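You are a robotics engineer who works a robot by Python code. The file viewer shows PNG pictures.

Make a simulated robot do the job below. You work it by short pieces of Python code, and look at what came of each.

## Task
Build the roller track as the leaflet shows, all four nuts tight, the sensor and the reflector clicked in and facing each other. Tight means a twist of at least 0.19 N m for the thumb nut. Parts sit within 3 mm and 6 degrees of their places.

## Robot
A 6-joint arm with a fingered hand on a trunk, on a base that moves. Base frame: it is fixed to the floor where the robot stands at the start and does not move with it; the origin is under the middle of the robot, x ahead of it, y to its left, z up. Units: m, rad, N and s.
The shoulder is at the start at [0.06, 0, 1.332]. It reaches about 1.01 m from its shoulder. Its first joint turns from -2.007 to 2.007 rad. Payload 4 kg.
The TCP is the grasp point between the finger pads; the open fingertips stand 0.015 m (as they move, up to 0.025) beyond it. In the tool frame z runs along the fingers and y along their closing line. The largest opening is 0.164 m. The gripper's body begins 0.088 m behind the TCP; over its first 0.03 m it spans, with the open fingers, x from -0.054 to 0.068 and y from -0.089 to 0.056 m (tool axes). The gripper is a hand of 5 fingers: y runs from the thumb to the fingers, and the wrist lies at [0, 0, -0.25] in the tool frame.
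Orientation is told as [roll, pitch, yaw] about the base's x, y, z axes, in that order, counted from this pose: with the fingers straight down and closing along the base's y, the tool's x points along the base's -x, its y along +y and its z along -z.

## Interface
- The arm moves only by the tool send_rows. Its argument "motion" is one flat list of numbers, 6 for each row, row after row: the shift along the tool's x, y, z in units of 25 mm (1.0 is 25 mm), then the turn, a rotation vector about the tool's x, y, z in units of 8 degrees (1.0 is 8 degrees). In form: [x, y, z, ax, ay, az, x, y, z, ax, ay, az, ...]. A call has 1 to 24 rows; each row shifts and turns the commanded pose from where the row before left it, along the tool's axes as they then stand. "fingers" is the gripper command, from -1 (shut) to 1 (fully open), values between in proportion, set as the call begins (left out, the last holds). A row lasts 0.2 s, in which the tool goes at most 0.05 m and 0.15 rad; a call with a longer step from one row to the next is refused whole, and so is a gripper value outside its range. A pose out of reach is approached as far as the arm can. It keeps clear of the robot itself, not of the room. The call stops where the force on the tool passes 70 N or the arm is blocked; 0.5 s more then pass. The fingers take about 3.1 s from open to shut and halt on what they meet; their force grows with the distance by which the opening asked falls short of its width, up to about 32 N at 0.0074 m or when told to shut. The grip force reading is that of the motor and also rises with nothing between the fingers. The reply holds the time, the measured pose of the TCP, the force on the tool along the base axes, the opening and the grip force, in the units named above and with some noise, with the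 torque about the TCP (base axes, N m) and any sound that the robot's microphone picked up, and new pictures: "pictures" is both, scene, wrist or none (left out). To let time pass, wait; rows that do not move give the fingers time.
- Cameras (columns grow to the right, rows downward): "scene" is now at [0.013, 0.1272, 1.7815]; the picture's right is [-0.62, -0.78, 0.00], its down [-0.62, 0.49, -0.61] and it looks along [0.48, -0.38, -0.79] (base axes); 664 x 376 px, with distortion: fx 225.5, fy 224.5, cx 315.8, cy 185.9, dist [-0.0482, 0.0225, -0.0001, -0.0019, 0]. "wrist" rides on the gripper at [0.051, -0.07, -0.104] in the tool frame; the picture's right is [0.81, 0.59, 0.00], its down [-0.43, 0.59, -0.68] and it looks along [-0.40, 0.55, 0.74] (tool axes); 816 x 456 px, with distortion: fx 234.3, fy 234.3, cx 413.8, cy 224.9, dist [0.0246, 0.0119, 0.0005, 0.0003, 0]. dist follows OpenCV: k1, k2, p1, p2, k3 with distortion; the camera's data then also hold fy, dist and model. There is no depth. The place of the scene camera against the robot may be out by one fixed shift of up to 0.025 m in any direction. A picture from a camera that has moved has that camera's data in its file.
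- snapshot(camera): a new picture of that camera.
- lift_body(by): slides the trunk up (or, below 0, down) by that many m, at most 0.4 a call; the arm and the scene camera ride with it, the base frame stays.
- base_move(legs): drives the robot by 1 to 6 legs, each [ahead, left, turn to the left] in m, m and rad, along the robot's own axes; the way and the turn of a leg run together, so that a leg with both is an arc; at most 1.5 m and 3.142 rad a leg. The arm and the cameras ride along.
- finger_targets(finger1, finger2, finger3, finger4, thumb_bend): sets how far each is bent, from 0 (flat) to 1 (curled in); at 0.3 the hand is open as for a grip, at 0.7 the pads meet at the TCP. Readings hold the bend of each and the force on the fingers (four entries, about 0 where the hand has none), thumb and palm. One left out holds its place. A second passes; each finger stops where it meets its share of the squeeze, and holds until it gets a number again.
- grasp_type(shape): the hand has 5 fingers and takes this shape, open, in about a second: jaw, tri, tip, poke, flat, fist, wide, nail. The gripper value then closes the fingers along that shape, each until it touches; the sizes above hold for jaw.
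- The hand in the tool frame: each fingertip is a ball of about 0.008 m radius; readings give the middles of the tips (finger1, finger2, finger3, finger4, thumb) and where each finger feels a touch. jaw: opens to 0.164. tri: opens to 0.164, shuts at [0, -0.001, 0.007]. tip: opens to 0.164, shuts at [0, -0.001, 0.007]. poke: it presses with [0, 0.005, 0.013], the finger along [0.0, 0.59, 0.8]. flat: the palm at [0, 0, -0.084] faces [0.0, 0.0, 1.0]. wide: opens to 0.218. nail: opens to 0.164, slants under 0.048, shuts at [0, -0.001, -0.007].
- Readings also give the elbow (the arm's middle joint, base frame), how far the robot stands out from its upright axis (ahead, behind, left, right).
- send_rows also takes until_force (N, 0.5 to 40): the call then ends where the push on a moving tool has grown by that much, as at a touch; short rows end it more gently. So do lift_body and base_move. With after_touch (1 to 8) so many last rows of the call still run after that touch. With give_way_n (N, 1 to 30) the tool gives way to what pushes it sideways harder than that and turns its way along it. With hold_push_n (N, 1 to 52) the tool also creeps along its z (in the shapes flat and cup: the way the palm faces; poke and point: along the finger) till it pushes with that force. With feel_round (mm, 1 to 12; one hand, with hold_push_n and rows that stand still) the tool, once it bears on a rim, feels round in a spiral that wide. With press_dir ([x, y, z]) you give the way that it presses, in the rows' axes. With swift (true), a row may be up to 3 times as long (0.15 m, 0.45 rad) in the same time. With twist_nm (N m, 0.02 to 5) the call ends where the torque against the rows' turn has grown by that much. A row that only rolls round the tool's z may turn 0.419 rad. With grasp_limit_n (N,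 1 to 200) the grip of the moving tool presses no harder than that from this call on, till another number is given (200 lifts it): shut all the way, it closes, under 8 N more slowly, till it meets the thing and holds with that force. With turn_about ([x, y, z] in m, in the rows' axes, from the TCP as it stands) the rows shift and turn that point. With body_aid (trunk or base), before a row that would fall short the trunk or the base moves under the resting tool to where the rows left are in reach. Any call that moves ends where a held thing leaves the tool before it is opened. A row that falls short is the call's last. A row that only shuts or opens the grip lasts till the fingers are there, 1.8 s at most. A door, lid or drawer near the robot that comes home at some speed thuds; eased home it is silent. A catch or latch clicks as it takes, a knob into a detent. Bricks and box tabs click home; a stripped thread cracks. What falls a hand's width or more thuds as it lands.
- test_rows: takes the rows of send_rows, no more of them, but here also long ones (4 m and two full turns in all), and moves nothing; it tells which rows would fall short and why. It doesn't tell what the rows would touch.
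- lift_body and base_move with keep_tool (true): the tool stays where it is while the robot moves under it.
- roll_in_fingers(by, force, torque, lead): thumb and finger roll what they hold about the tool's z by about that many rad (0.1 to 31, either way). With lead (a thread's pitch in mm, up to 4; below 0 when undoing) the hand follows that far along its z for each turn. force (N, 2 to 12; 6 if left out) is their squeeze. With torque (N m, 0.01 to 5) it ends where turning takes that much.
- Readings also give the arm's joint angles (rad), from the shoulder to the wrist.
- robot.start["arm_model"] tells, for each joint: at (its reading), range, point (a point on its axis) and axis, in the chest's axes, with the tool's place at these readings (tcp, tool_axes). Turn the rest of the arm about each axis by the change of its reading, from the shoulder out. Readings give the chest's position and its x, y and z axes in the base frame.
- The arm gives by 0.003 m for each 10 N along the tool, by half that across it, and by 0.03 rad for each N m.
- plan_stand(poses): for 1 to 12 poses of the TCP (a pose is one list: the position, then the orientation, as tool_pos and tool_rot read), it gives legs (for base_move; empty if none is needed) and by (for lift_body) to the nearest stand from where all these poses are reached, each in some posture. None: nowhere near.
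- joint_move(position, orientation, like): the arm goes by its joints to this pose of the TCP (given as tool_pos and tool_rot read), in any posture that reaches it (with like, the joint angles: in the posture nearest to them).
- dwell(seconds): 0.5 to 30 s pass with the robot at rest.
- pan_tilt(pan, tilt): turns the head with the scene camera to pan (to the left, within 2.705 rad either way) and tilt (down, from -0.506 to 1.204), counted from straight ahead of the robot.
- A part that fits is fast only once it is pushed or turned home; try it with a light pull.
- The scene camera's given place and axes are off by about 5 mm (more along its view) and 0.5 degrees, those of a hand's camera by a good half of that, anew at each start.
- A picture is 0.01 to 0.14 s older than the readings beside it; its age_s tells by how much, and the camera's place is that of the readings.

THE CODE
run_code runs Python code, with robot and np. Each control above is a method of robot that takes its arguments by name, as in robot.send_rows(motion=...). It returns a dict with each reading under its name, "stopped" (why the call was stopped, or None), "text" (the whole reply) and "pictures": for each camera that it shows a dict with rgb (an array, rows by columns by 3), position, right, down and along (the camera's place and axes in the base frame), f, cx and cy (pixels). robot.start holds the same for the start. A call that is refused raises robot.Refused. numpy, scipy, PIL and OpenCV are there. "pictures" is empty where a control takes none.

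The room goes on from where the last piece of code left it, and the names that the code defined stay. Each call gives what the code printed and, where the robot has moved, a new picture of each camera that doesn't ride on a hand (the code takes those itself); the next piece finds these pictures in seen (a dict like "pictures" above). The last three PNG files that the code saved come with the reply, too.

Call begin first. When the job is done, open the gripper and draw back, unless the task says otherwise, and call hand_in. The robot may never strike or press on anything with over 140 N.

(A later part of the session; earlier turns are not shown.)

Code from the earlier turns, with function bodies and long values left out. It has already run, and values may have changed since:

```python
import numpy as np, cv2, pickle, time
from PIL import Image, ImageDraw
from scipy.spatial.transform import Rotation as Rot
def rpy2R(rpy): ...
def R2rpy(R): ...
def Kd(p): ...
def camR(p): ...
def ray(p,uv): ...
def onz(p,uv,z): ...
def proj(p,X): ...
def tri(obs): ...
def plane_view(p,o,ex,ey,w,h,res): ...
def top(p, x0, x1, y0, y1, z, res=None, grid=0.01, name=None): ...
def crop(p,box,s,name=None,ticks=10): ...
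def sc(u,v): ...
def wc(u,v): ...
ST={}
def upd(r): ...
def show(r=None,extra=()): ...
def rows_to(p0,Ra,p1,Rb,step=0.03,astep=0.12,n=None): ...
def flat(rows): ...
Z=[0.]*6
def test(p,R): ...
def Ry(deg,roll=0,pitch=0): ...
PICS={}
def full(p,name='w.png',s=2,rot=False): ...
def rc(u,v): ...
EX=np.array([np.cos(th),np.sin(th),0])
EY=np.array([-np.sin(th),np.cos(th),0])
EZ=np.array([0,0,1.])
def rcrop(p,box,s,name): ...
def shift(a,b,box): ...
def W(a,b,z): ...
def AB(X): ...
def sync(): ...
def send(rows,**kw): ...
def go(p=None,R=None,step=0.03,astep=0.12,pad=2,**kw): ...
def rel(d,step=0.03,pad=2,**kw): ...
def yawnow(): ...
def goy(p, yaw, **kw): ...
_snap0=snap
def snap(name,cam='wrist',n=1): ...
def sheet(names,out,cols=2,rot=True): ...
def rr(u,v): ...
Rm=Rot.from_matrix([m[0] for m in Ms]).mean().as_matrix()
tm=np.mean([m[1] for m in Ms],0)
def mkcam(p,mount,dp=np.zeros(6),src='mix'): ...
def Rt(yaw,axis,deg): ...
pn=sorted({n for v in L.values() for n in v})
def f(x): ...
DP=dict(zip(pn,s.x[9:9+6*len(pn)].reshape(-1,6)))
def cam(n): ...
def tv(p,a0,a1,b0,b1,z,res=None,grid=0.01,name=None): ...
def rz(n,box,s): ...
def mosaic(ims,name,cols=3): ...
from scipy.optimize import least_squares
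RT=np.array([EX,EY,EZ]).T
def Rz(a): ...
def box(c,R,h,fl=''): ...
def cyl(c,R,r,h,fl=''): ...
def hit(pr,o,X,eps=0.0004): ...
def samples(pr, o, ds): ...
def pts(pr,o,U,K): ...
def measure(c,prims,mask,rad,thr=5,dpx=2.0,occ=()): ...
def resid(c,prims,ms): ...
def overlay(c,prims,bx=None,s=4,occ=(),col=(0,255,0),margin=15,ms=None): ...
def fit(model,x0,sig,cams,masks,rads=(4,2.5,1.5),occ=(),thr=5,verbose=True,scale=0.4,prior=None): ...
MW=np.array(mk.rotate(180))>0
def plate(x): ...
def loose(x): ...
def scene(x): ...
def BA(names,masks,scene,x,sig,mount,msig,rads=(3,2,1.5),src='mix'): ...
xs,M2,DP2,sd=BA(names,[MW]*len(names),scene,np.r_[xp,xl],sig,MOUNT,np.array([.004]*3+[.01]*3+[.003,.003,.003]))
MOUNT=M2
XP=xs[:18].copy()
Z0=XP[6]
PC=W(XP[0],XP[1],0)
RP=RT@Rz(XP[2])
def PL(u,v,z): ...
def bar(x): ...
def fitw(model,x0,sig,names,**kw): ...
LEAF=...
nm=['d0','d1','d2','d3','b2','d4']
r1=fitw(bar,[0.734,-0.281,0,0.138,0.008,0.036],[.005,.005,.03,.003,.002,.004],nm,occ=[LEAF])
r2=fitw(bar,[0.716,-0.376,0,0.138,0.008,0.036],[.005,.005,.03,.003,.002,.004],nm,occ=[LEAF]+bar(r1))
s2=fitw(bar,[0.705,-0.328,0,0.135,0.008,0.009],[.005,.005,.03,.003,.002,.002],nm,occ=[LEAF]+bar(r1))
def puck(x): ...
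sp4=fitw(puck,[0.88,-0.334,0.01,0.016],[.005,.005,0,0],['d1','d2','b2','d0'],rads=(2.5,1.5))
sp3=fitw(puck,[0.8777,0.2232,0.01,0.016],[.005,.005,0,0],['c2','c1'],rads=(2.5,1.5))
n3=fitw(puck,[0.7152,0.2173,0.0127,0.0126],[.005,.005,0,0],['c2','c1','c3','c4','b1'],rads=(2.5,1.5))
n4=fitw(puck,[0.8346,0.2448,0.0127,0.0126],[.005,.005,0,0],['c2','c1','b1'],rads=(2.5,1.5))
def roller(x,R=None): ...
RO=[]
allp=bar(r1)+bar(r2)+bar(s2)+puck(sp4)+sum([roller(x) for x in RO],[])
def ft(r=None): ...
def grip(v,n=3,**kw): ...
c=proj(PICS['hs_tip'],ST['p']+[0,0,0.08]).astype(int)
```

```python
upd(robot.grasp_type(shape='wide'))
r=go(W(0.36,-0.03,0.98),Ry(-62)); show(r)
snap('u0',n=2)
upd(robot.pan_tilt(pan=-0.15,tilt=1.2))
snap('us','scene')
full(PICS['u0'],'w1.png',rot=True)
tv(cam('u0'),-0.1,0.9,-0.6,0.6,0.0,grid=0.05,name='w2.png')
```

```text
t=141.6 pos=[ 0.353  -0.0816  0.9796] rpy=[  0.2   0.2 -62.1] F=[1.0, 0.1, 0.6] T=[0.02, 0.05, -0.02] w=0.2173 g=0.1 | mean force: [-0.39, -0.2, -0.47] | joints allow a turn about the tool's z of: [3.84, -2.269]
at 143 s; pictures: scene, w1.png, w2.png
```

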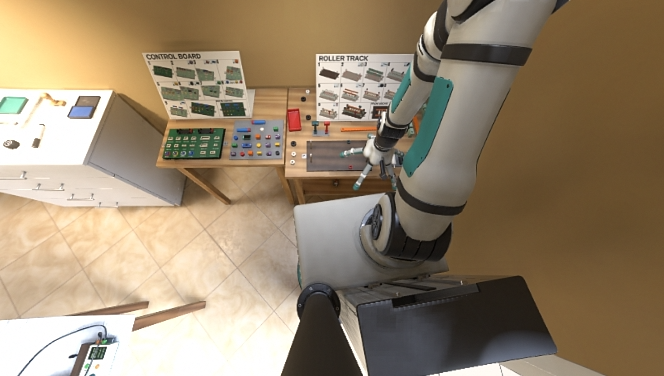

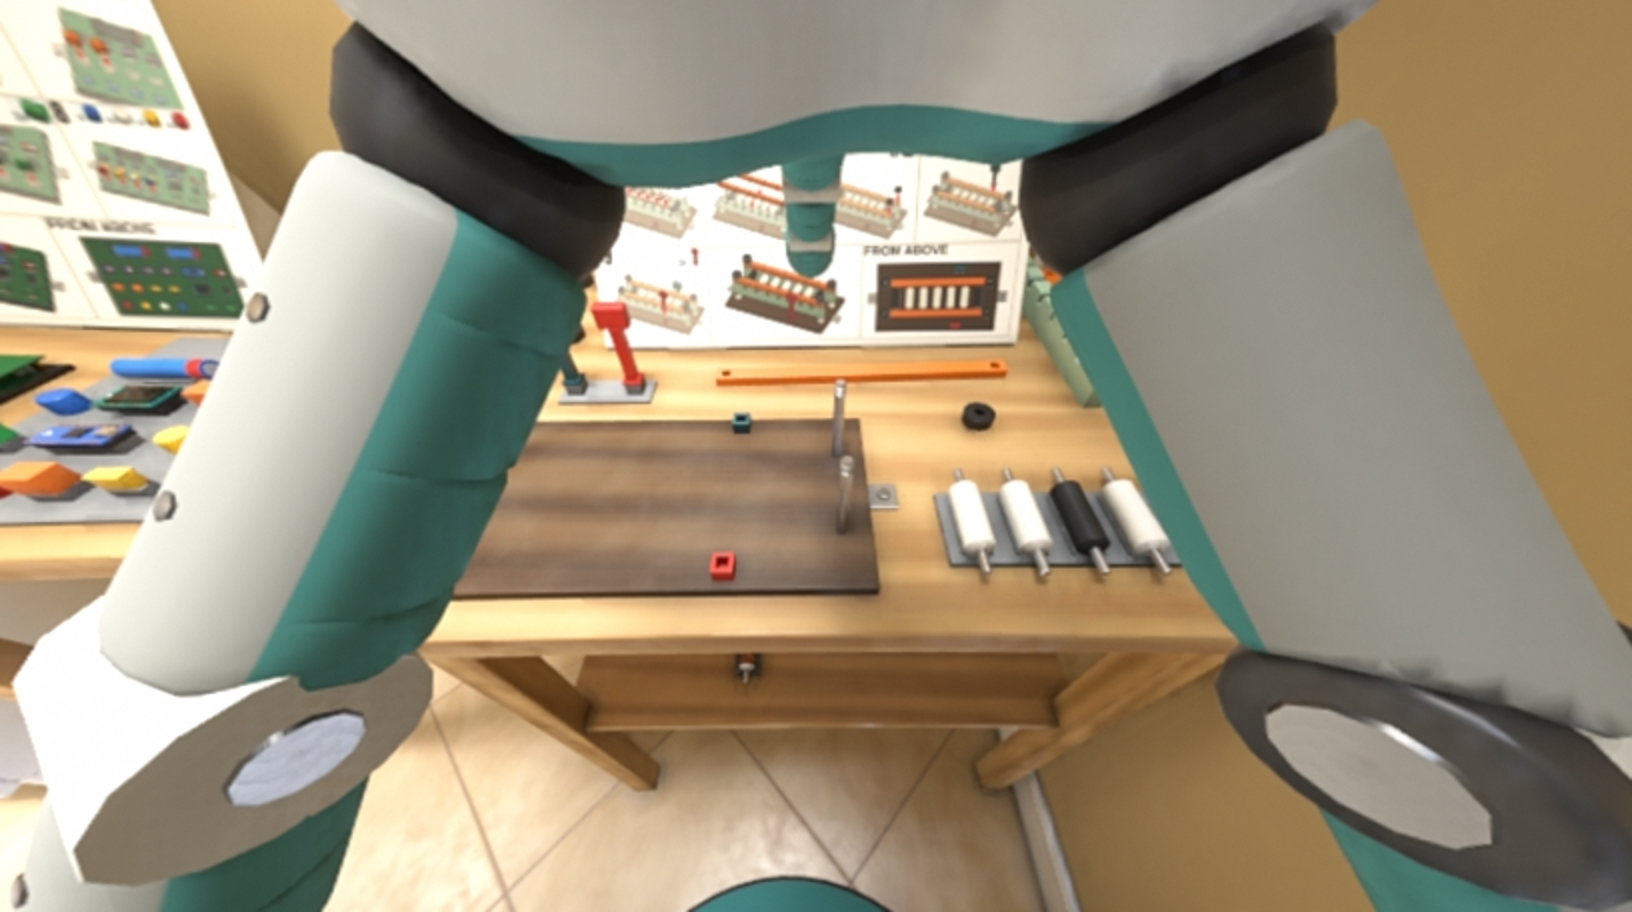

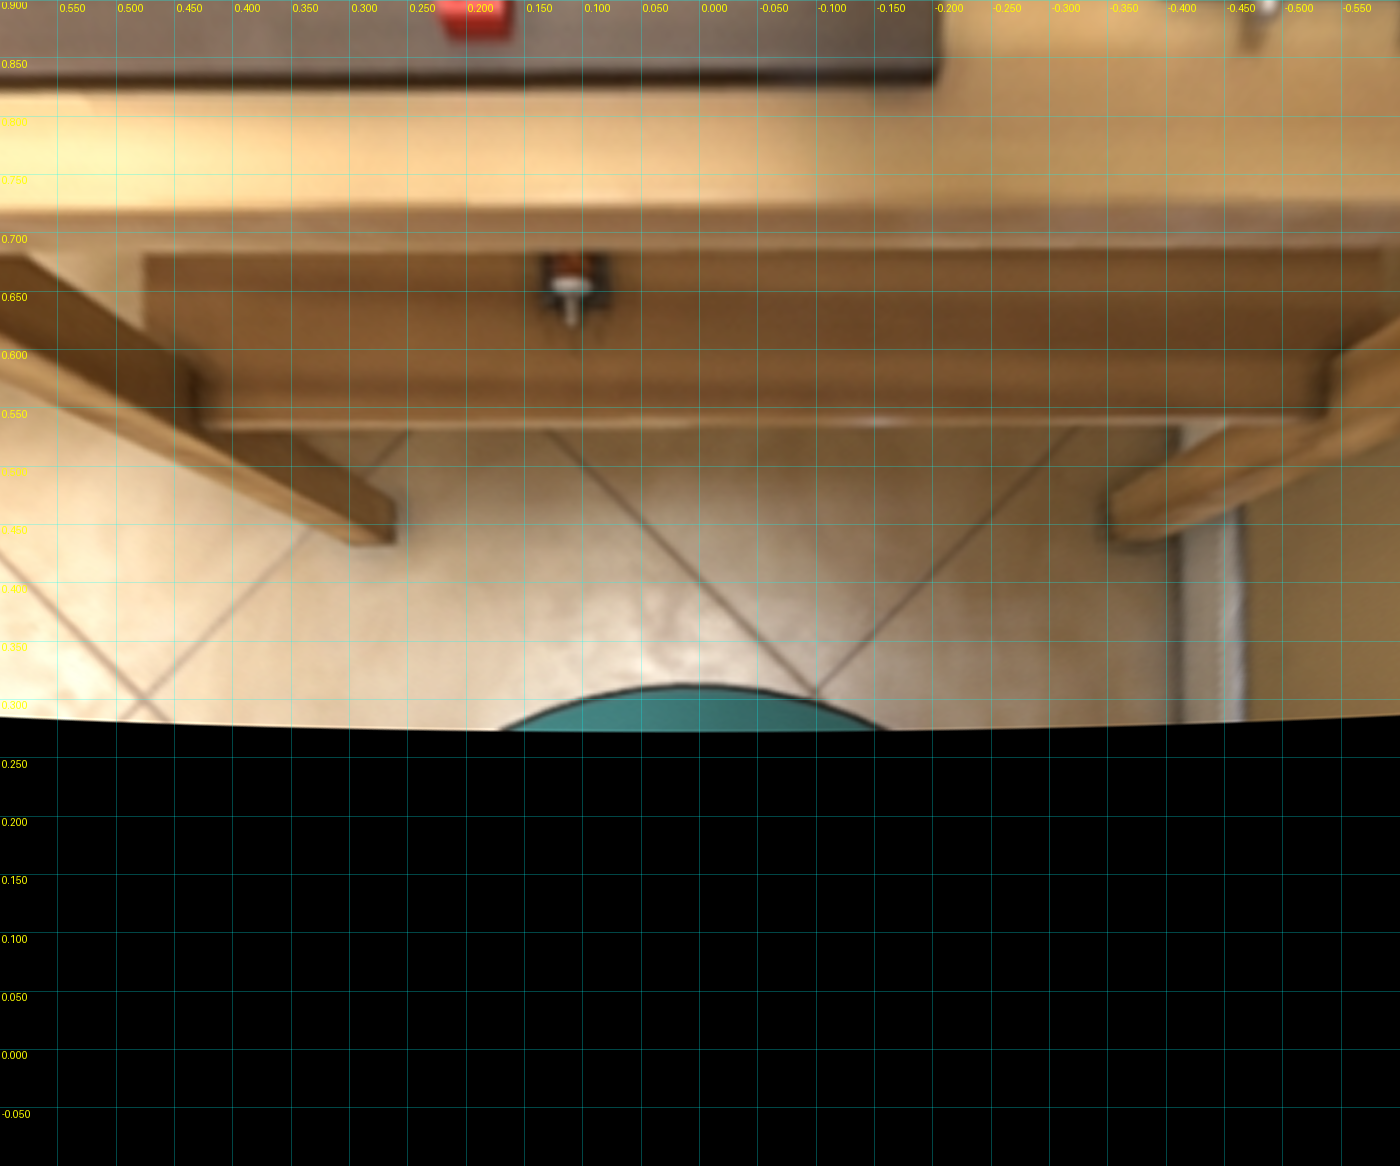

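```python
E={k:[] for k in['tool','pic','cmd']}
for n in pn:
    c=cam(n)
    for k in E:
        d=mkcam(PICS[n],MOUNT,src=k); E[k].append(np.r_[d['TP']-c['TP'],Rot.from_matrix(d['TR']@c['TR'].T).as_rotvec()])
for k in E: print(k,np.mean(E[k],0)*1000,np.std(E[k],0)*1000)
lib5=r'''
FR={'R':np.eye(3),'t':np.zeros(3)}   # world = R@reading + t
def upd(r):
    if 'tool_pos' in r:
        ST['r']=r; ST['p']=FR['R']@np.array(r['tool_pos'],float)+FR['t']; ST['R']=FR['R']@rpy2R(r['tool_rot'])
    return r
def snap(name,cam='wrist',n=1):
    p=_snap0(name,cam,n); p['cp']=ST['cp'].copy(); p['cR']=ST['cR'].copy(); p['q']=ST['r']['joint angles']; p['shape']=ST['r']['shape']; p['w']=ST['r']['width']
    p['position']=FR['R']@p['position']+FR['t']
    for k in('right','down','along'): p[k]=FR['R']@p[k]
    DP.pop(name,None)
    return p
def sync():
    ST['cp']=ST['p'].copy(); ST['cR']=ST['R'].copy(); ST['P']=1.0
def kal(p,R,var):
    k=ST['P']/(ST['P']+var); ST['P']*=1-k
    ST['cp']=ST['cp']+k*(p-ST['cp']); ST['cR']=Rot.from_rotvec(k*Rot.from_matrix(R@ST['cR'].T).as_rotvec()).as_matrix()@ST['cR']
def send(rows,**kw):
    r=None
    for i in range(0,len(rows),24):
        ch=rows[i:i+24]
        r=upd(robot.send_rows(motion=flat(ch),**kw))
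        if r['stopped'] or any(k in kw for k in('hold_push_n','give_way_n','turn_about','feel_round')):
            sync()
            if r['stopped']: break
        else:
            dist=0
            for w in ch:
                w=np.array(w); dist+=np.linalg.norm(w[:3])*0.025+np.linalg.norm(w[3:])*0.02
                ST['cp']=ST['cp']+ST['cR']@w[:3]*0.025; ST['cR']=ST['cR']@Rot.from_rotvec(w[3:]*np.radians(8)).as_matrix()
            e=ST['p']-ST['cp']; ST['e']=e
            F=np.linalg.norm(r.get('mean force',r['ft_force']))
            if np.linalg.norm(e)>0.006 and F<3: print('  big pose error',e); sync()
            elif dist>0 and F<3:
                ST['P']+=0.02+(dist*2.5)**2; kal(ST['p'],ST['R'],1.0)
    return r
def show(r=None,extra=()):
    r=r or ST['r']
    s='t=%.1f ab=%s cmd=%s rpy=%s F=%s T=%s w=%.4f g=%.1f'%(r['time_s'],AB(ST['p']),AB(ST['cp']),np.round(np.degrees(R2rpy(ST['R'])),1),np.round(AB(r.get('mean force',r['ft_force'])),1),np.round(AB(r['wrist_torque']),2),r['width'],r['grip_force'])
    if r.get('stopped'): s+=' STOP: '+str(r['stopped'])
    known={'time_s','tool_pos','tool_rot','ft_force','wrist_torque','width','grip_force','shape','bend','finger forces','fingertips','joint angles','elbow','trunk travel left (down, up)','robot x, y, heading','stands out','chest position','chest axes','head pan, tilt','stopped','text','pictures','mean force',"joints allow a turn about the tool's z of"}
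    for k in r:
        if k not in known or k in extra: s+=' | %s: %s'%(k,r[k])
    print(s)
def pmask(*polys):
    mk=Image.new('L',(816,456),255); d=ImageDraw.Draw(mk)
    for p in polys: d.polygon(p,fill=0)
    return np.array(mk.rotate(180))>0
MJ=pmask([(160,0),(672,0),(672,60),(645,125),(562,315),(490,335),(410,312),(395,325),(310,335),(270,310),(195,135),(160,50)])
MT=pmask([(160,0),(150,80),(70,300),(35,325),(40,400),(15,456),(230,456),(268,330),(290,250),(305,205),(345,255),(385,268),(410,275),(415,305),(500,328),(558,298),(645,120),(672,50),(672,0)])
STATIC={'plate':plate(XP)}
def static(): return sum(STATIC.values(),[])
def loc(name,mask=None,prims=None,occ=(),rads=(4,2,1.5),update=True,ps=(0.0008,0.0015),verbose=True):
    p=PICS[name]; mask={'wide':MW,'jaw':MJ}.get(p['shape'],MT) if mask is None else mask
    prims=static() if prims is None else prims; z=np.zeros(6); S=np.array([ps[0]]*3+[ps[1]]*3)
    for rad in rads:
        ms=measure(mkcam(p,MOUNT,z*S),prims,mask,rad,occ=occ); sc=max(0.35,rad/4)
        def f(z):
            r=resid(mkcam(p,MOUNT,z*S),prims,ms); return np.r_[np.sign(r)*np.sqrt(np.log1p((r/sc)**2))*0.5,z]
        s=least_squares(f,z,max_nfev=25); z=s.x
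    DP[name]=z*S; c=cam(name); r=resid(c,prims,ms); sd=np.sqrt(np.diag(np.linalg.inv(s.jac.T@s.jac)))*S
    if verbose: print('loc',name,'TP',AB(c['TP']),'-cmd',np.round(AB(c['TP']-p['cp'])*1000,1),'rot',np.round(AB(Rot.from_matrix(c['TR']@p['cR'].T).as_rotvec())*1000,1),'sd',np.round(sd*1000,2),'n',len(r),'med',np.round(np.median(np.abs(r)),2) if len(r) else None)
    if update: ST['P']+=0.1; kal(c['TP'],c['TR'],0.05+np.mean(sd[:2]*1000)**2)
    return c
def wv(w): return w/0.082-1
def shape(s,w=None):
    upd(robot.grasp_type(shape=s))
    if w is not None:
        grip(wv(w),n=14)
'''
open('lib5.py','w').write(lib5); exec(lib5); sync()
SP=[np.array([0.4597,0.2882]),np.array([0.5018,0.2839]),sp3[:2],sp4[:2]]
NU=[np.array([0.5788,-0.1769]),np.array([0.5611,0.2878]),n3[:2],n4[:2]]
goy(W(0.45,0.2,0.98),-98)
shape('jaw',0.034)
show(go(W(*SP[0],0.875),Ry(-98)))
snap('s',n=2); c=loc('s')
x=fit(puck,[*SP[0],0.01,0.0156],[.002,.002,0,0],[c],[MJ])
overlay(c,static()+puck(x),bx=(200,150,616,456),s=3.5).save('w1.png')
```

```text
tool [-0.1242  0.1672 -0.0798  0.0419  0.8284 -0.0343] [0.6042 0.66   0.6227 1.2567 1.0061 1.1755]
pic [ 0.1605 -0.1738  0.1196  0.1761  0.1647 -0.0176] [0.5547 0.5865 0.6843 0.7827 0.8808 1.1739]
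cmd [ 0.0719  0.2336 -0.0673  0.7078  0.1163  0.3912] [0.9208 0.9213 0.941  1.854  1.5051 2.3676]
t=153.3 ab=[0.4592 0.2882 0.8752] cmd=[0.4595 0.2882 0.8751] rpy=[  0.   -0.1 -97.9] F=[-0.   0.2 -0.2] T=[ 0.02 -0.02 -0.02] w=0.0325 g=0.0
loc s TP [0.4594 0.2892 0.8747] -cmd [-0.1  1.  -0.4] rot [-0.8 -0.6  0.5] sd [0.4  0.73 0.51 1.26 1.44 1.23] n 52 med 0.1
fit [0.4593 0.289  0.01   0.0156] sd(mm) [0.39 1.   0.   0.  ] n 4 med 0.08
at 153 s; pictures: scene, w1.png
```

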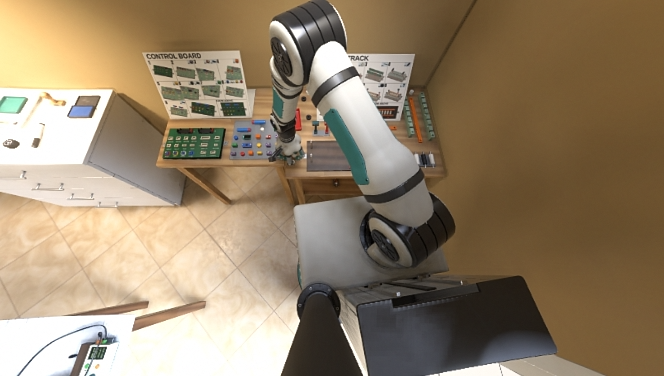

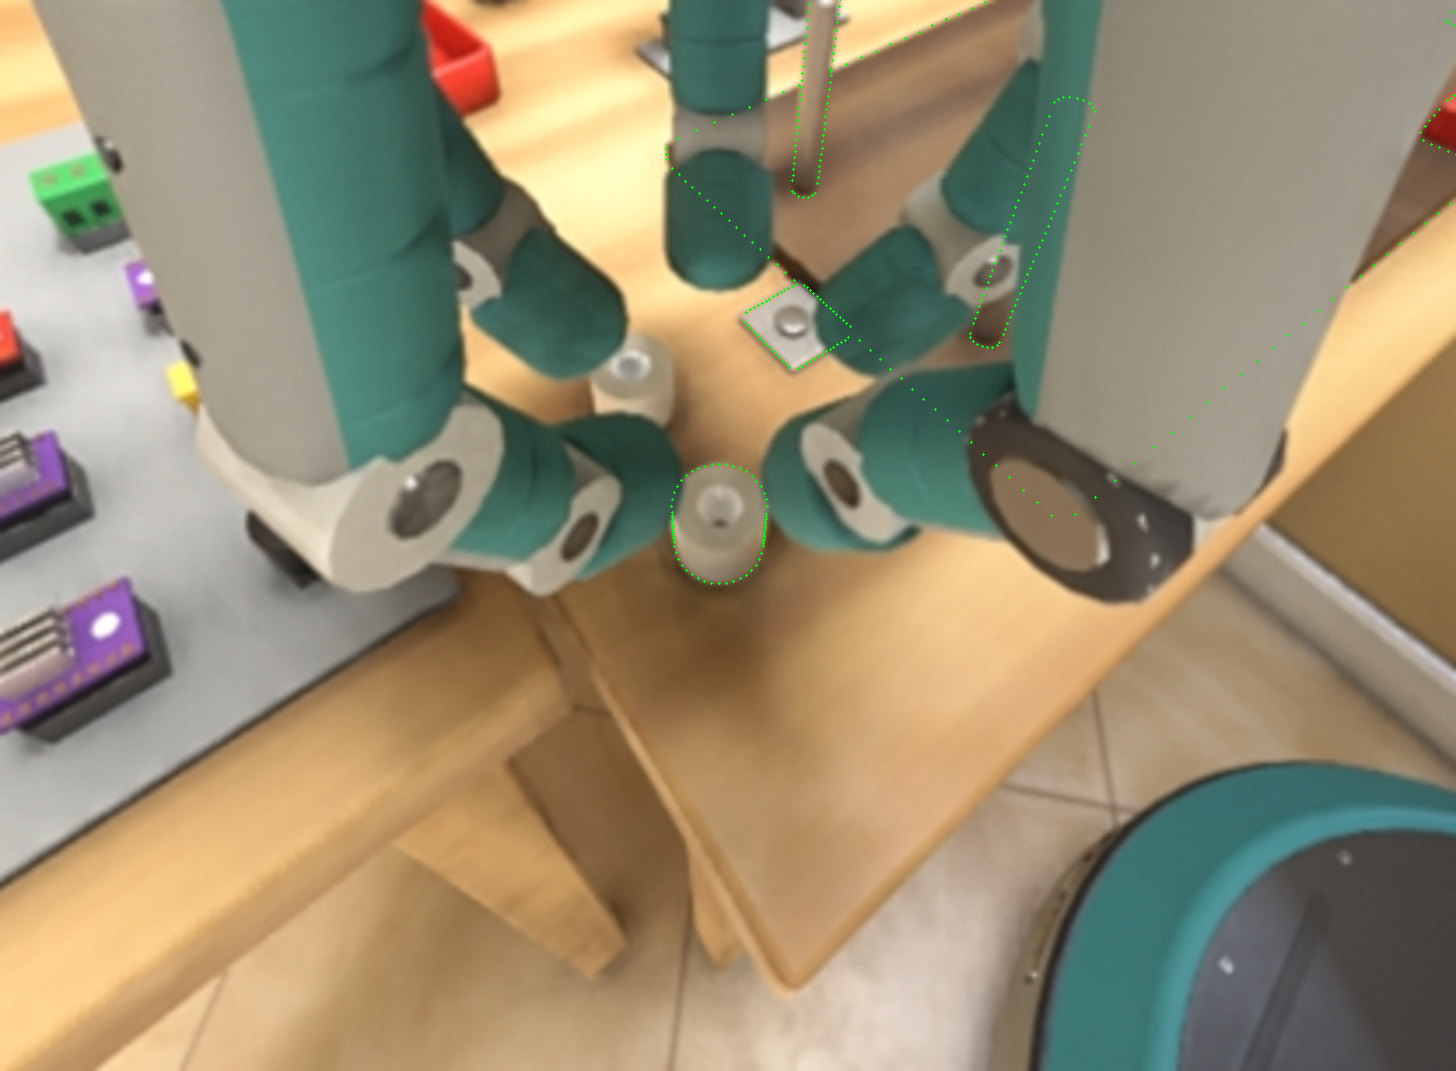

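```python
def toolcam(p):
    q=dict(p); Rc=Rot.from_rotvec(MOUNT[3:6]).as_matrix()@Rm; c=mkcam(p,MOUNT)
    q.update(position=tm+MOUNT[:3],right=Rc[:,0],down=Rc[:,1],along=Rc[:,2],f=c['f'],fy=c['fy'],cx=c['cx'],cy=c['cy']); return q
FA=np.radians([-18,54,126,198,-90])
def onfinger(p,i,uv,off):
    t=toolcam(p); e=np.array([np.cos(FA[i]),np.sin(FA[i]),0]); n=np.array([-e[1],e[0],0]); o=t['position']; n=n*np.sign(o@n); v=ray(t,rr(*uv))
    X=o+v*(off-o@n)/(v@n); return np.round(np.array([X@e,X[2]])*1000,1)
z=lambda u,v:(200+u/3.5-.5,150+v/3.5-.5)
p=PICS['s']
print('th pip',onfinger(p,4,z(1050,515),0.009),'dip',onfinger(p,4,z(843,477),0.008),'base',onfinger(p,4,(590,85),0.0))
print('f1 pip',onfinger(p,0,z(425,500),0.009),'dip',onfinger(p,0,z(580,535),0.008),'base',onfinger(p,0,(235,85),0.0))
print('f4 dip',onfinger(p,3,z(992,272),0.008))
p=PICS['h_tip']; print('tip th',onfinger(p,4,(490,291),0.009),onfinger(p,4,(435,281),0.008),'f1',onfinger(p,0,(168,370),0.009),'f2',onfinger(p,1,(293,178),0.009),onfinger(p,1,(335,228),0.008))
p=PICS['h_nail']; print('nail th',onfinger(p,4,(515,311),0.009),onfinger(p,4,(451,297),0.008))
p=PICS['c0']; print('wide th',onfinger(p,4,(690,388),0.009))
p=PICS['a3']; print('open th',onfinger(p,4,(1127/2,672/2),0.009),onfinger(p,4,(1152/2,850/2),0.008))
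```

```text
th pip [ 56.6 -38.6] dip [ 35.2 -12.8] base [ 48.6 -87.8]
f1 pip [ 55.1 -38.6] dip [40.7 -6.6] base [ 48.5 -88.1]
f4 dip [41.6 -7.8]
tip th [ 53.7 -37.4] [ 32.  -12.2] f1 [ 82.6 -54.1] f2 [ 51.1 -38.2] [37.5 -8.6]
nail th [ 61.7 -38.6] [ 41.5 -13. ]
wide th [ 85.1 -55.6]
open th [ 71.9 -44.5] [ 88.7 -15.8]
at 153 s; pictures: none, as the robot has not moved
```

```python
lib6=r'''
def finger(i,r,nail=False):
    r=r*1000; xs=[8,20,24,49,90,118]
    pip=[np.interp(r,xs,[48,53.7,56,64,72,84]),np.interp(r,xs,[-37,-37.5,-38.3,-41,-44.5,-55])]
    dip=[np.interp(r,xs,[25,35,38.5,59,88,105]),np.interp(r,xs,[-10,-10,-9.5,-11,-15,-30])]
    tip=[r,np.interp(r,[90,118],[7,-11])]
    if nail and r<33: pip[0]+=8; dip=[r+21,-13]; tip=[r,-7]
    e=np.array([np.cos(FA[i]),np.sin(FA[i]),0]); return [(e*a+np.array([0,0,b]))/1000 for a,b in([47,-88],pip,dip,tip)]
def hand_spheres(sh,w,body=False):
    C=[];Rr=[]
    for i in range(5):
        r=0.008+w/2 if (sh=='jaw' or i in(1,2,4)) else 0.118
        if sh=='wide': r=0.118
        J=finger(i,r,sh=='nail')
        for k,(r0,r1) in enumerate([(0.0115,0.0105),(0.0095,0.009),(0.0088,0.008)]):
            for t in np.linspace(0,1,14 if k==0 else 8): C.append(J[k]*(1-t)+J[k+1]*t);Rr.append(r0*(1-t)+r1*t)
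    if body:
        for z in(-0.097,-0.11,-0.125):
            for a in np.arange(20)/20*2*np.pi: C.append([0.046*np.cos(a),0.046*np.sin(a),z]);Rr.append(0.011)
        for z in np.arange(-0.15,-0.26,-0.02): C.append([0,0,z]);Rr.append(0.048)
        for t in np.linspace(0,1,4): C.append(np.array([0.051,-0.07,-0.108])*(1-t)+t*np.array([0.025,-0.035,-0.13]));Rr.append(0.019 if t==0 else 0.012)
    return np.array(C),np.array(Rr)
_uu,_vv=np.meshgrid(np.arange(816),np.arange(456)); _RAYS=ray(toolcam(PICS['s']),np.c_[_uu.ravel(),_vv.ravel()].astype(float)).astype(np.float32); _MC={}
def hmask(p,margin=0.0012):
    key=(p['shape'],round(p['w'],3),margin)
    if key in _MC: return _MC[key]
    C,Rr=hand_spheres(p['shape'],p['w']); o=tm+MOUNT[:3]; m=np.ones(len(_RAYS),bool)
    for c,r in zip(C,Rr):
        d=c-o; n=np.linalg.norm(d); r=r+margin+(0.002 if n<0.07 else 0)
        m&=_RAYS@(d/n).astype(np.float32)<np.sqrt(max(0,1-(r/n)**2))
    _MC[key]=m.reshape(456,816)&pmask([(160,0),(672,0),(672,60),(640,110),(520,100),(500,87),(430,82),(340,98),(200,110),(160,50)])
    return _MC[key]
_loc0=loc
def loc(name,mask=None,**kw):
    p=PICS[name]; return _loc0(name,(MW if p['shape']=='wide' else hmask(p)) if mask is None else mask,**kw)
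'''
open('lib6.py','w').write(lib6); exec(lib6)
PICS['h_tip']['w']=0.0241;PICS['h_nail']['w']=0.0241
def mv(n):
    p=PICS[n]; im=p['rgb'].copy(); m=hmask(p).astype(np.uint8); e=cv2.morphologyEx(m,cv2.MORPH_GRADIENT,np.ones((2,2),np.uint8))>0; im[e]=(255,0,255); return Image.fromarray(im).rotate(180)
mosaic([mv(n) for n in['s','h_tip','h_nail']],'w2.png',2)
c=loc('s'); x=fit(puck,[*SP[0],0.01,0.0156],[.002,.002,0,0],[c],[hmask(c)])
show(go(W(*x[:2],Z0+0.03),Ry(-98),step=0.015))
show(go(W(*x[:2],Z0+0.0175),Ry(-98),step=0.004,until_force=3))
snap('s1',n=2); c=loc('s1')
x=fit(puck,[*SP[0],0.01,0.0156],[.002,.002,0,0],[c],[hmask(c)])
overlay(c,static()+puck(x),bx=(250,130,566,370),s=4.5).save('w1.png')
```

```text
loc s TP [0.4588 0.2894 0.8749] -cmd [-0.7  1.2 -0.2] rot [-1.3 -0.8  0.7] sd [0.34 0.39 0.49 1.4  1.42 1.41] n 106 med 0.24
fit [0.4588 0.2892 0.01   0.0156] sd(mm) [0.11 0.1  0.   0.  ] n 52 med 0.14
t=154.9 ab=[0.4585 0.2882 0.8325] cmd=[0.4587 0.289  0.8311] rpy=[  0.   -0.1 -97.9] F=[-0.2 -0.2  0.1] T=[ 0.02  0.02 -0.01] w=0.0325 g=0.1
t=156.3 ab=[0.4609 0.2881 0.8197] cmd=[0.4591 0.289  0.8186] rpy=[  0.   -0.1 -97.9] F=[ 0.1 -0.4  0.1] T=[-0.02  0.01 -0.01] w=0.0325 g=0.2
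loc s1 TP [0.4596 0.2886 0.8194] -cmd [ 0.5 -0.4  0.8] rot [-1.9 -0.2  1.9] sd [0.3  0.29 0.34 1.14 1.32 0.98] n 133 med 0.29
fit [0.4574 0.2903 0.01   0.0156] sd(mm) [0.37 0.39 0.   0.  ] n 10 med 0.46
at 156 s; pictures: scene, w2.png, w1.png
```

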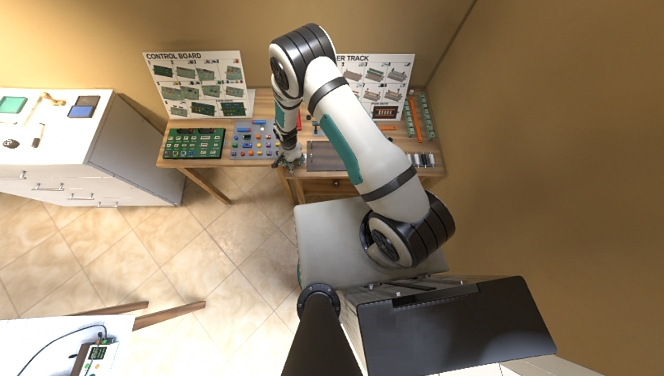

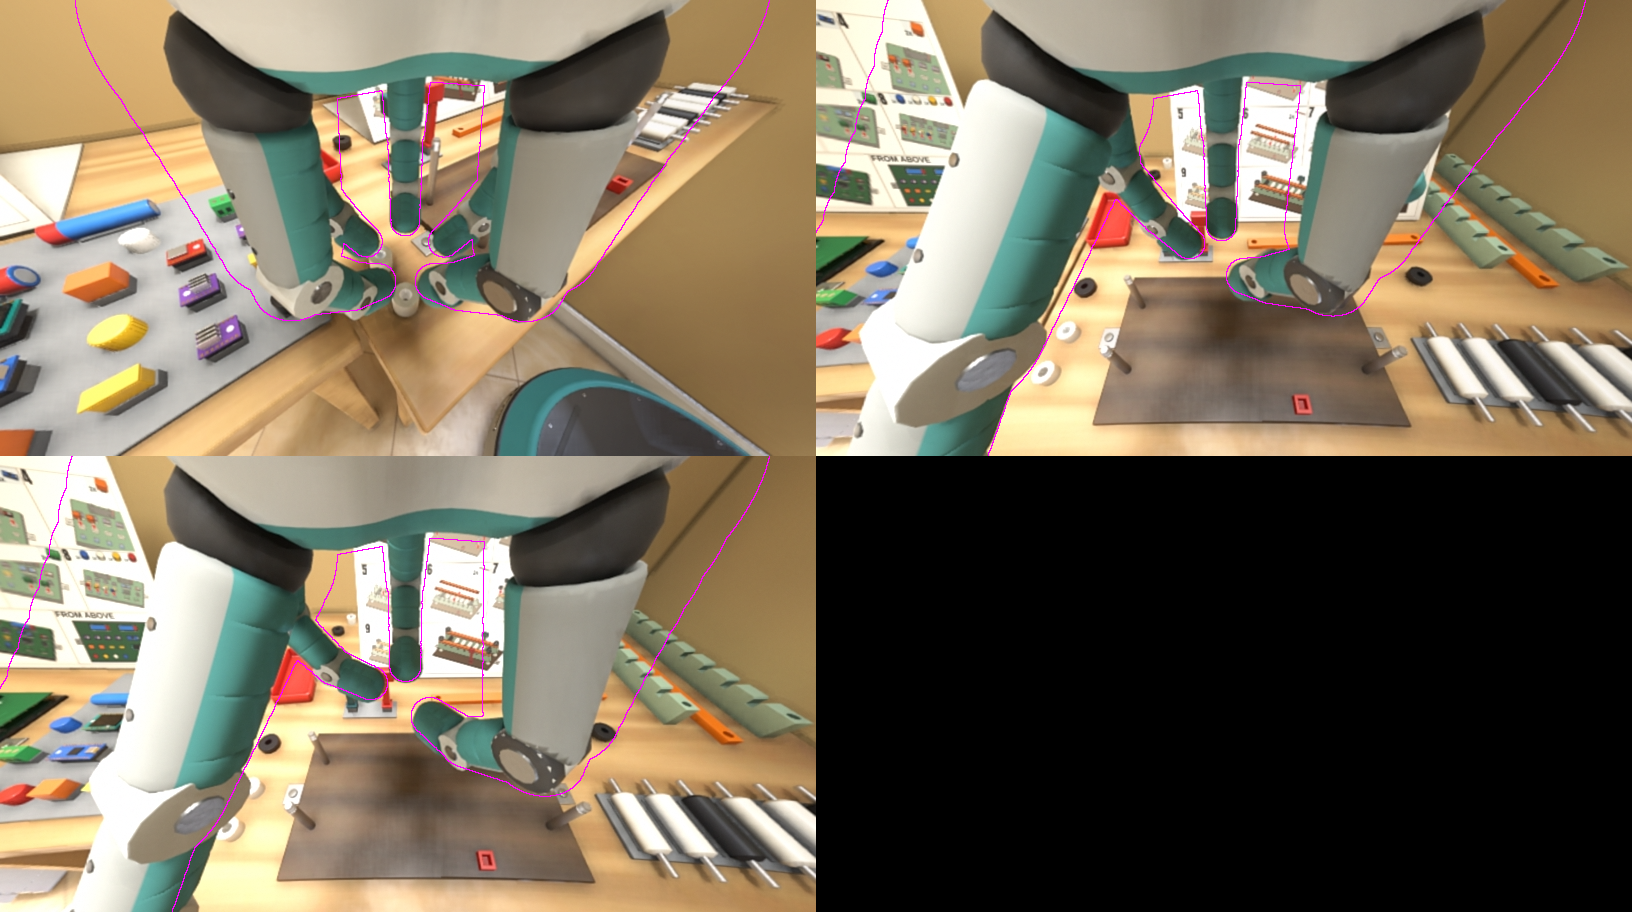

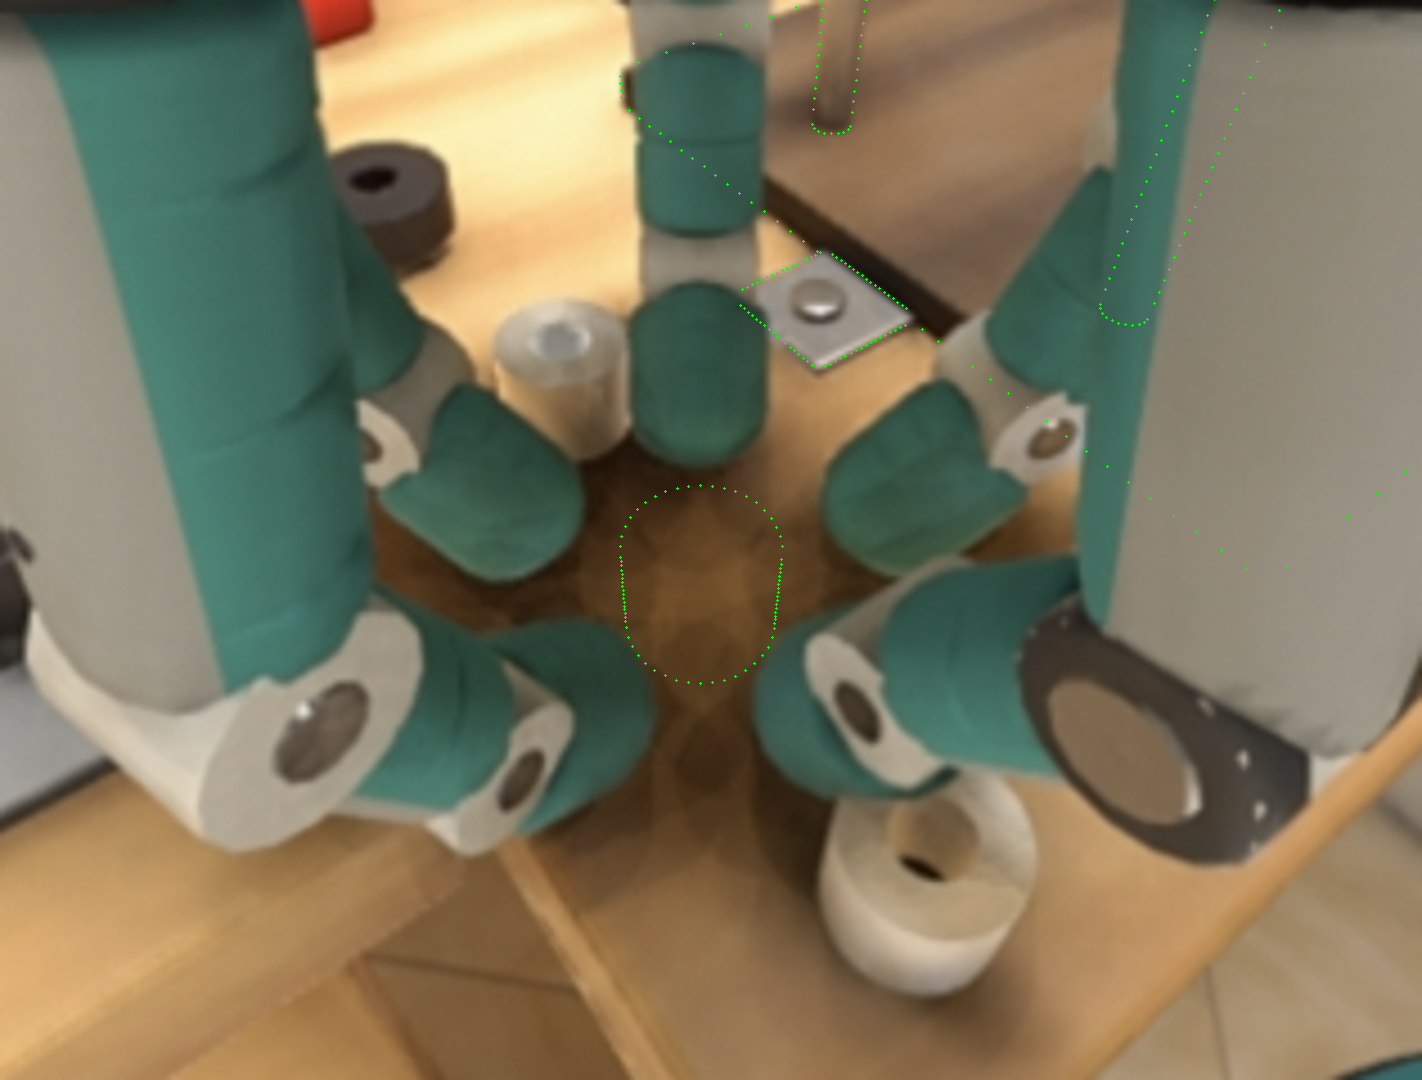

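```python
c=cam('s1'); q=AB(onz(c,rr(250+932/4.5,130+835/4.5),Z0+0.0156)); print(q)
print(ST['r']['text'])
x=fit(puck,[*q[:2],0.01,0.0156],[.004,.004,0,0],[c],[hmask(c)])
show(rel([0,0,0.06],step=0.008))
snap('s2',n=2); c=loc('s2')
x=fit(puck,x,[.004,.004,0,0],[c],[hmask(c)])
overlay(c,static()+puck(x)+puck([*SP[1],0.01,0.0156])+puck([*NU[1],0.0127,0.0126]),bx=(200,130,616,456),s=3.5).save('w1.png')
```

```text
[0.4144 0.293  0.8165]
time_s: 156.3
tool_pos: [0.4965, 0.2212, 0.8197]
tool_rot: [0.0, -0.002, -1.708]
ft_force: [0.4, 1.1, 0.2]
mean force: [0.02, -0.36, 0.08]
wrist_torque: [-0.02, 0.01, -0.01]
width: 0.0325
grip_force: 0.2
shape: jaw
bend: [0.62, 0.62, 0.62, 0.62, 0.62]
finger forces: [0.0, 0.0, 0.1, 0.0, 0.0, 0.0]
fingertips: [[0.0231, -0.0083, 0.0071], [0.0148, 0.0198, 0.0066], [-0.0141, 0.0206, 0.0075], [-0.0232, -0.0081, 0.0059], [-0.0003, -0.0251, 0.0067]]
joint angles: [-0.469, 1.129, 0.0, 1.728, -0.002, 0.284, 0.611]
elbow: [0.3592, 0.1503, 1.4468]
joints allow a turn about the tool's z of: [2.443, -3.665]
trunk travel left (down, up): [-0.86, 0.13]
robot x, y, heading: [0.002, 0.0007, -0.0]
stands out: [0.559, 0.308, 0.308, 0.308]
chest position: [0.0024, 0.0017, 1.3312]
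chest axes: [[1.0, 0.0, -0.0017], [0.0, 1.0, -0.0019], [0.0017, 0.0019, 1.0]]
head pan, tilt: [-0.15, 1.199]
fit [0.4145 0.293  0.01   0.0156] sd(mm) [0.05 0.08 0.   0.  ] n 52 med 0.1
t=158.4 ab=[0.4587 0.2875 0.8772] cmd=[0.4593 0.2886 0.8789] rpy=[  0.   -0.1 -97.9] F=[0.3 0.1 0.1] T=[-0.    0.02  0.  ] w=0.0325 g=0.0
loc s2 TP [0.4582 0.2884 0.8784] -cmd [-1.1 -0.3 -0.5] rot [-1.  -0.5  0.4] sd [0.33 0.39 0.54 1.4  1.42 1.41] n 113 med 0.25
fit [0.4144 0.2931 0.01   0.0156] sd(mm) [0.07 0.08 0.   0.  ] n 59 med 0.08
at 158 s; pictures: scene, w1.png
```

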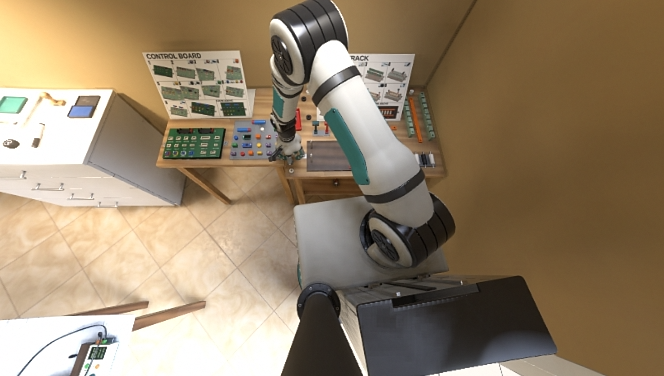

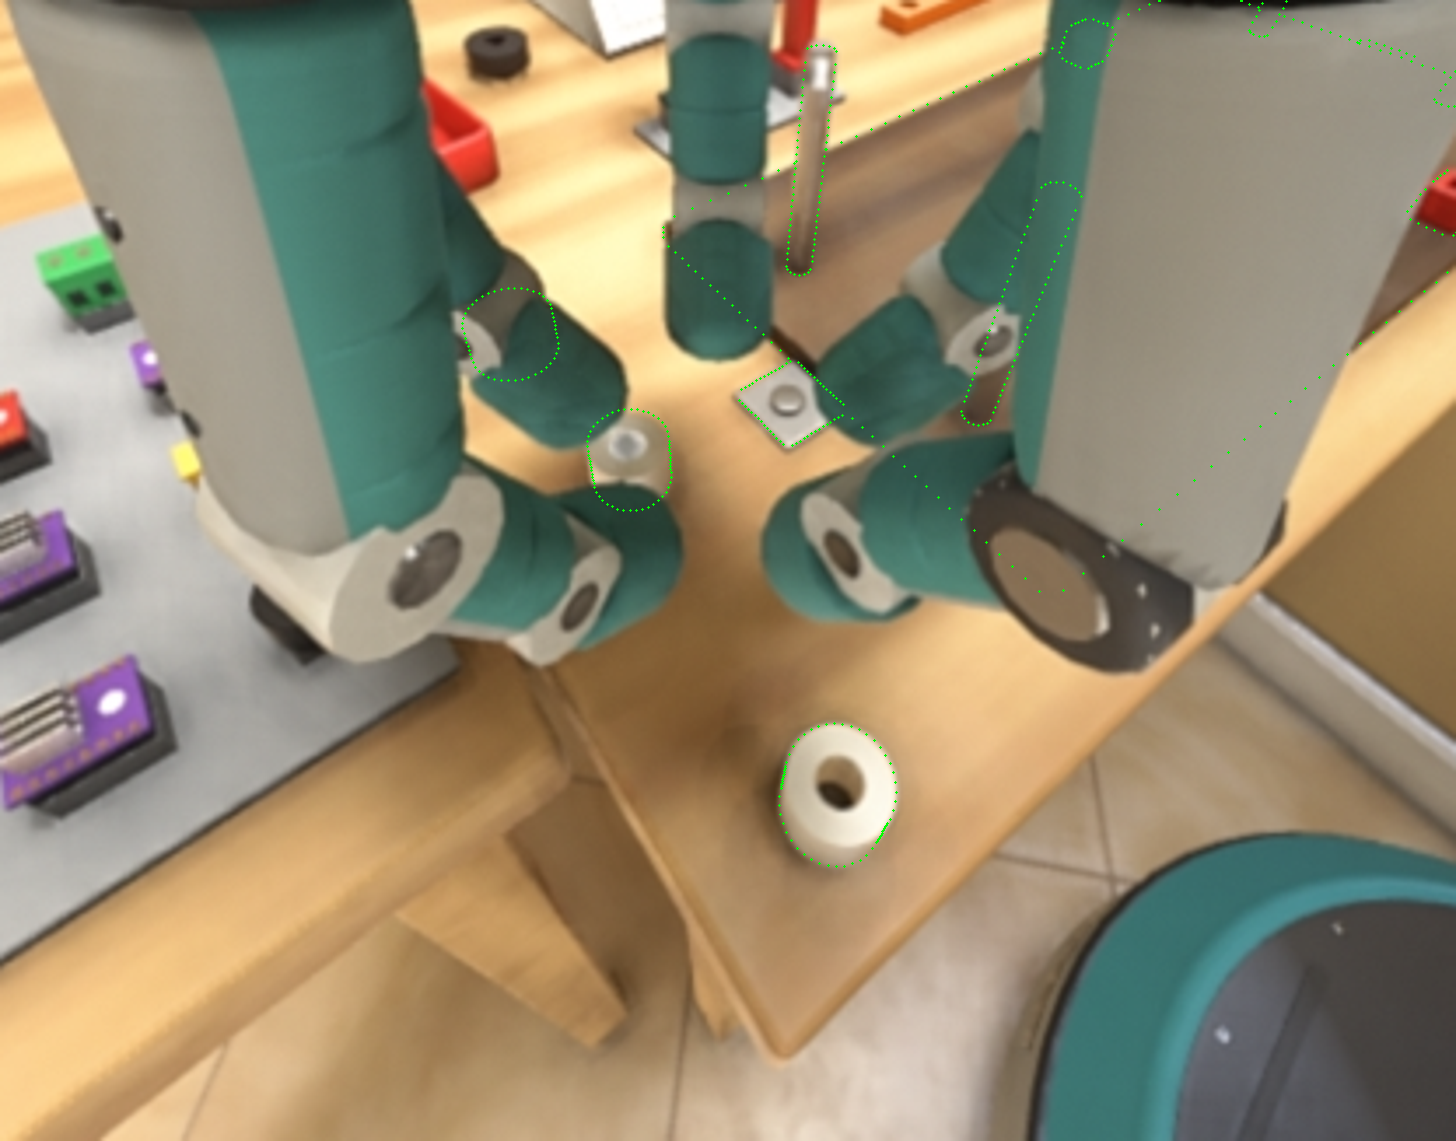

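```python
SP[0]=x[:2].copy()
show(go(W(*SP[0],0.86),Ry(-98),step=0.015))
ims=[]
for z in(0.838,0.828,Z0+0.0175):
    r=go(W(*SP[0],z),Ry(-98),step=0.004,until_force=3); show(r)
    snap('s',n=2); c=loc('s')
    x=fit(puck,[*SP[0],0.01,0.0156],[.002,.002,0,0],[c],[hmask(c)])
    ims.append(overlay(c,puck(x),bx=(320,190,490,340),s=4.5))
    if r['stopped'] or np.linalg.norm(x[:2]-SP[0])>0.0015: break
mosaic(ims,'w1.png',2)
```

```text
t=159.7 ab=[0.414  0.2947 0.8591] cmd=[0.4144 0.2933 0.8599] rpy=[ -0.1   0.2 -98.5] F=[-0.5  0.3  0. ] T=[-0.01 -0.01  0.04] w=0.0325 g=0.1
t=161.5 ab=[0.4156 0.2941 0.8388] cmd=[0.4146 0.2932 0.8381] rpy=[ -0.1   0.3 -98.5] F=[-0.1  0.1  0. ] T=[-0.02 -0.    0.02] w=0.0325 g=0.1
loc s TP [0.4151 0.2944 0.8385] -cmd [0.5 1.2 0.4] rot [ 4.4  1.8 -6.8] sd [0.26 0.4  0.31 1.31 1.27 1.37] n 107 med 0.14
fit [0.4148 0.2932 0.01   0.0156] sd(mm) [0.11 0.11 0.   0.  ] n 32 med 0.12
t=162.7 ab=[0.4149 0.2932 0.8293] cmd=[0.4145 0.2931 0.8281] rpy=[  0.2   0.1 -97.9] F=[-0.1 -0.1  0.2] T=[ 0.02 -0.02  0.02] w=0.0325 g=0.1
loc s TP [0.4148 0.2936 0.8294] -cmd [0.3 0.5 1.2] rot [ 1.6 -3.6  1.2] sd [0.28 0.43 0.41 1.34 1.3  1.37] n 105 med 0.15
fit [0.4146 0.2933 0.01   0.0156] sd(mm) [0.1  0.09 0.   0.  ] n 44 med 0.19
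t=164.1 ab=[0.4141 0.2938 0.8179] cmd=[0.4144 0.2932 0.8184] rpy=[  0.2   0.1 -97.9] F=[ 0.2  0.1 -0.1] T=[-0.01 -0.   -0.02] w=0.0325 g=0.1
loc s TP [0.4147 0.2928 0.819 ] -cmd [ 0.3 -0.4  0.6] rot [ 1.1 -3.9  1.1] sd [0.3  0.46 0.4  1.33 1.32 1.38] n 100 med 0.18
fit [0.4144 0.2934 0.01   0.0156] sd(mm) [0.1  0.08 0.   0.  ] n 56 med 0.08
at 164 s; pictures: scene, w1.png
```

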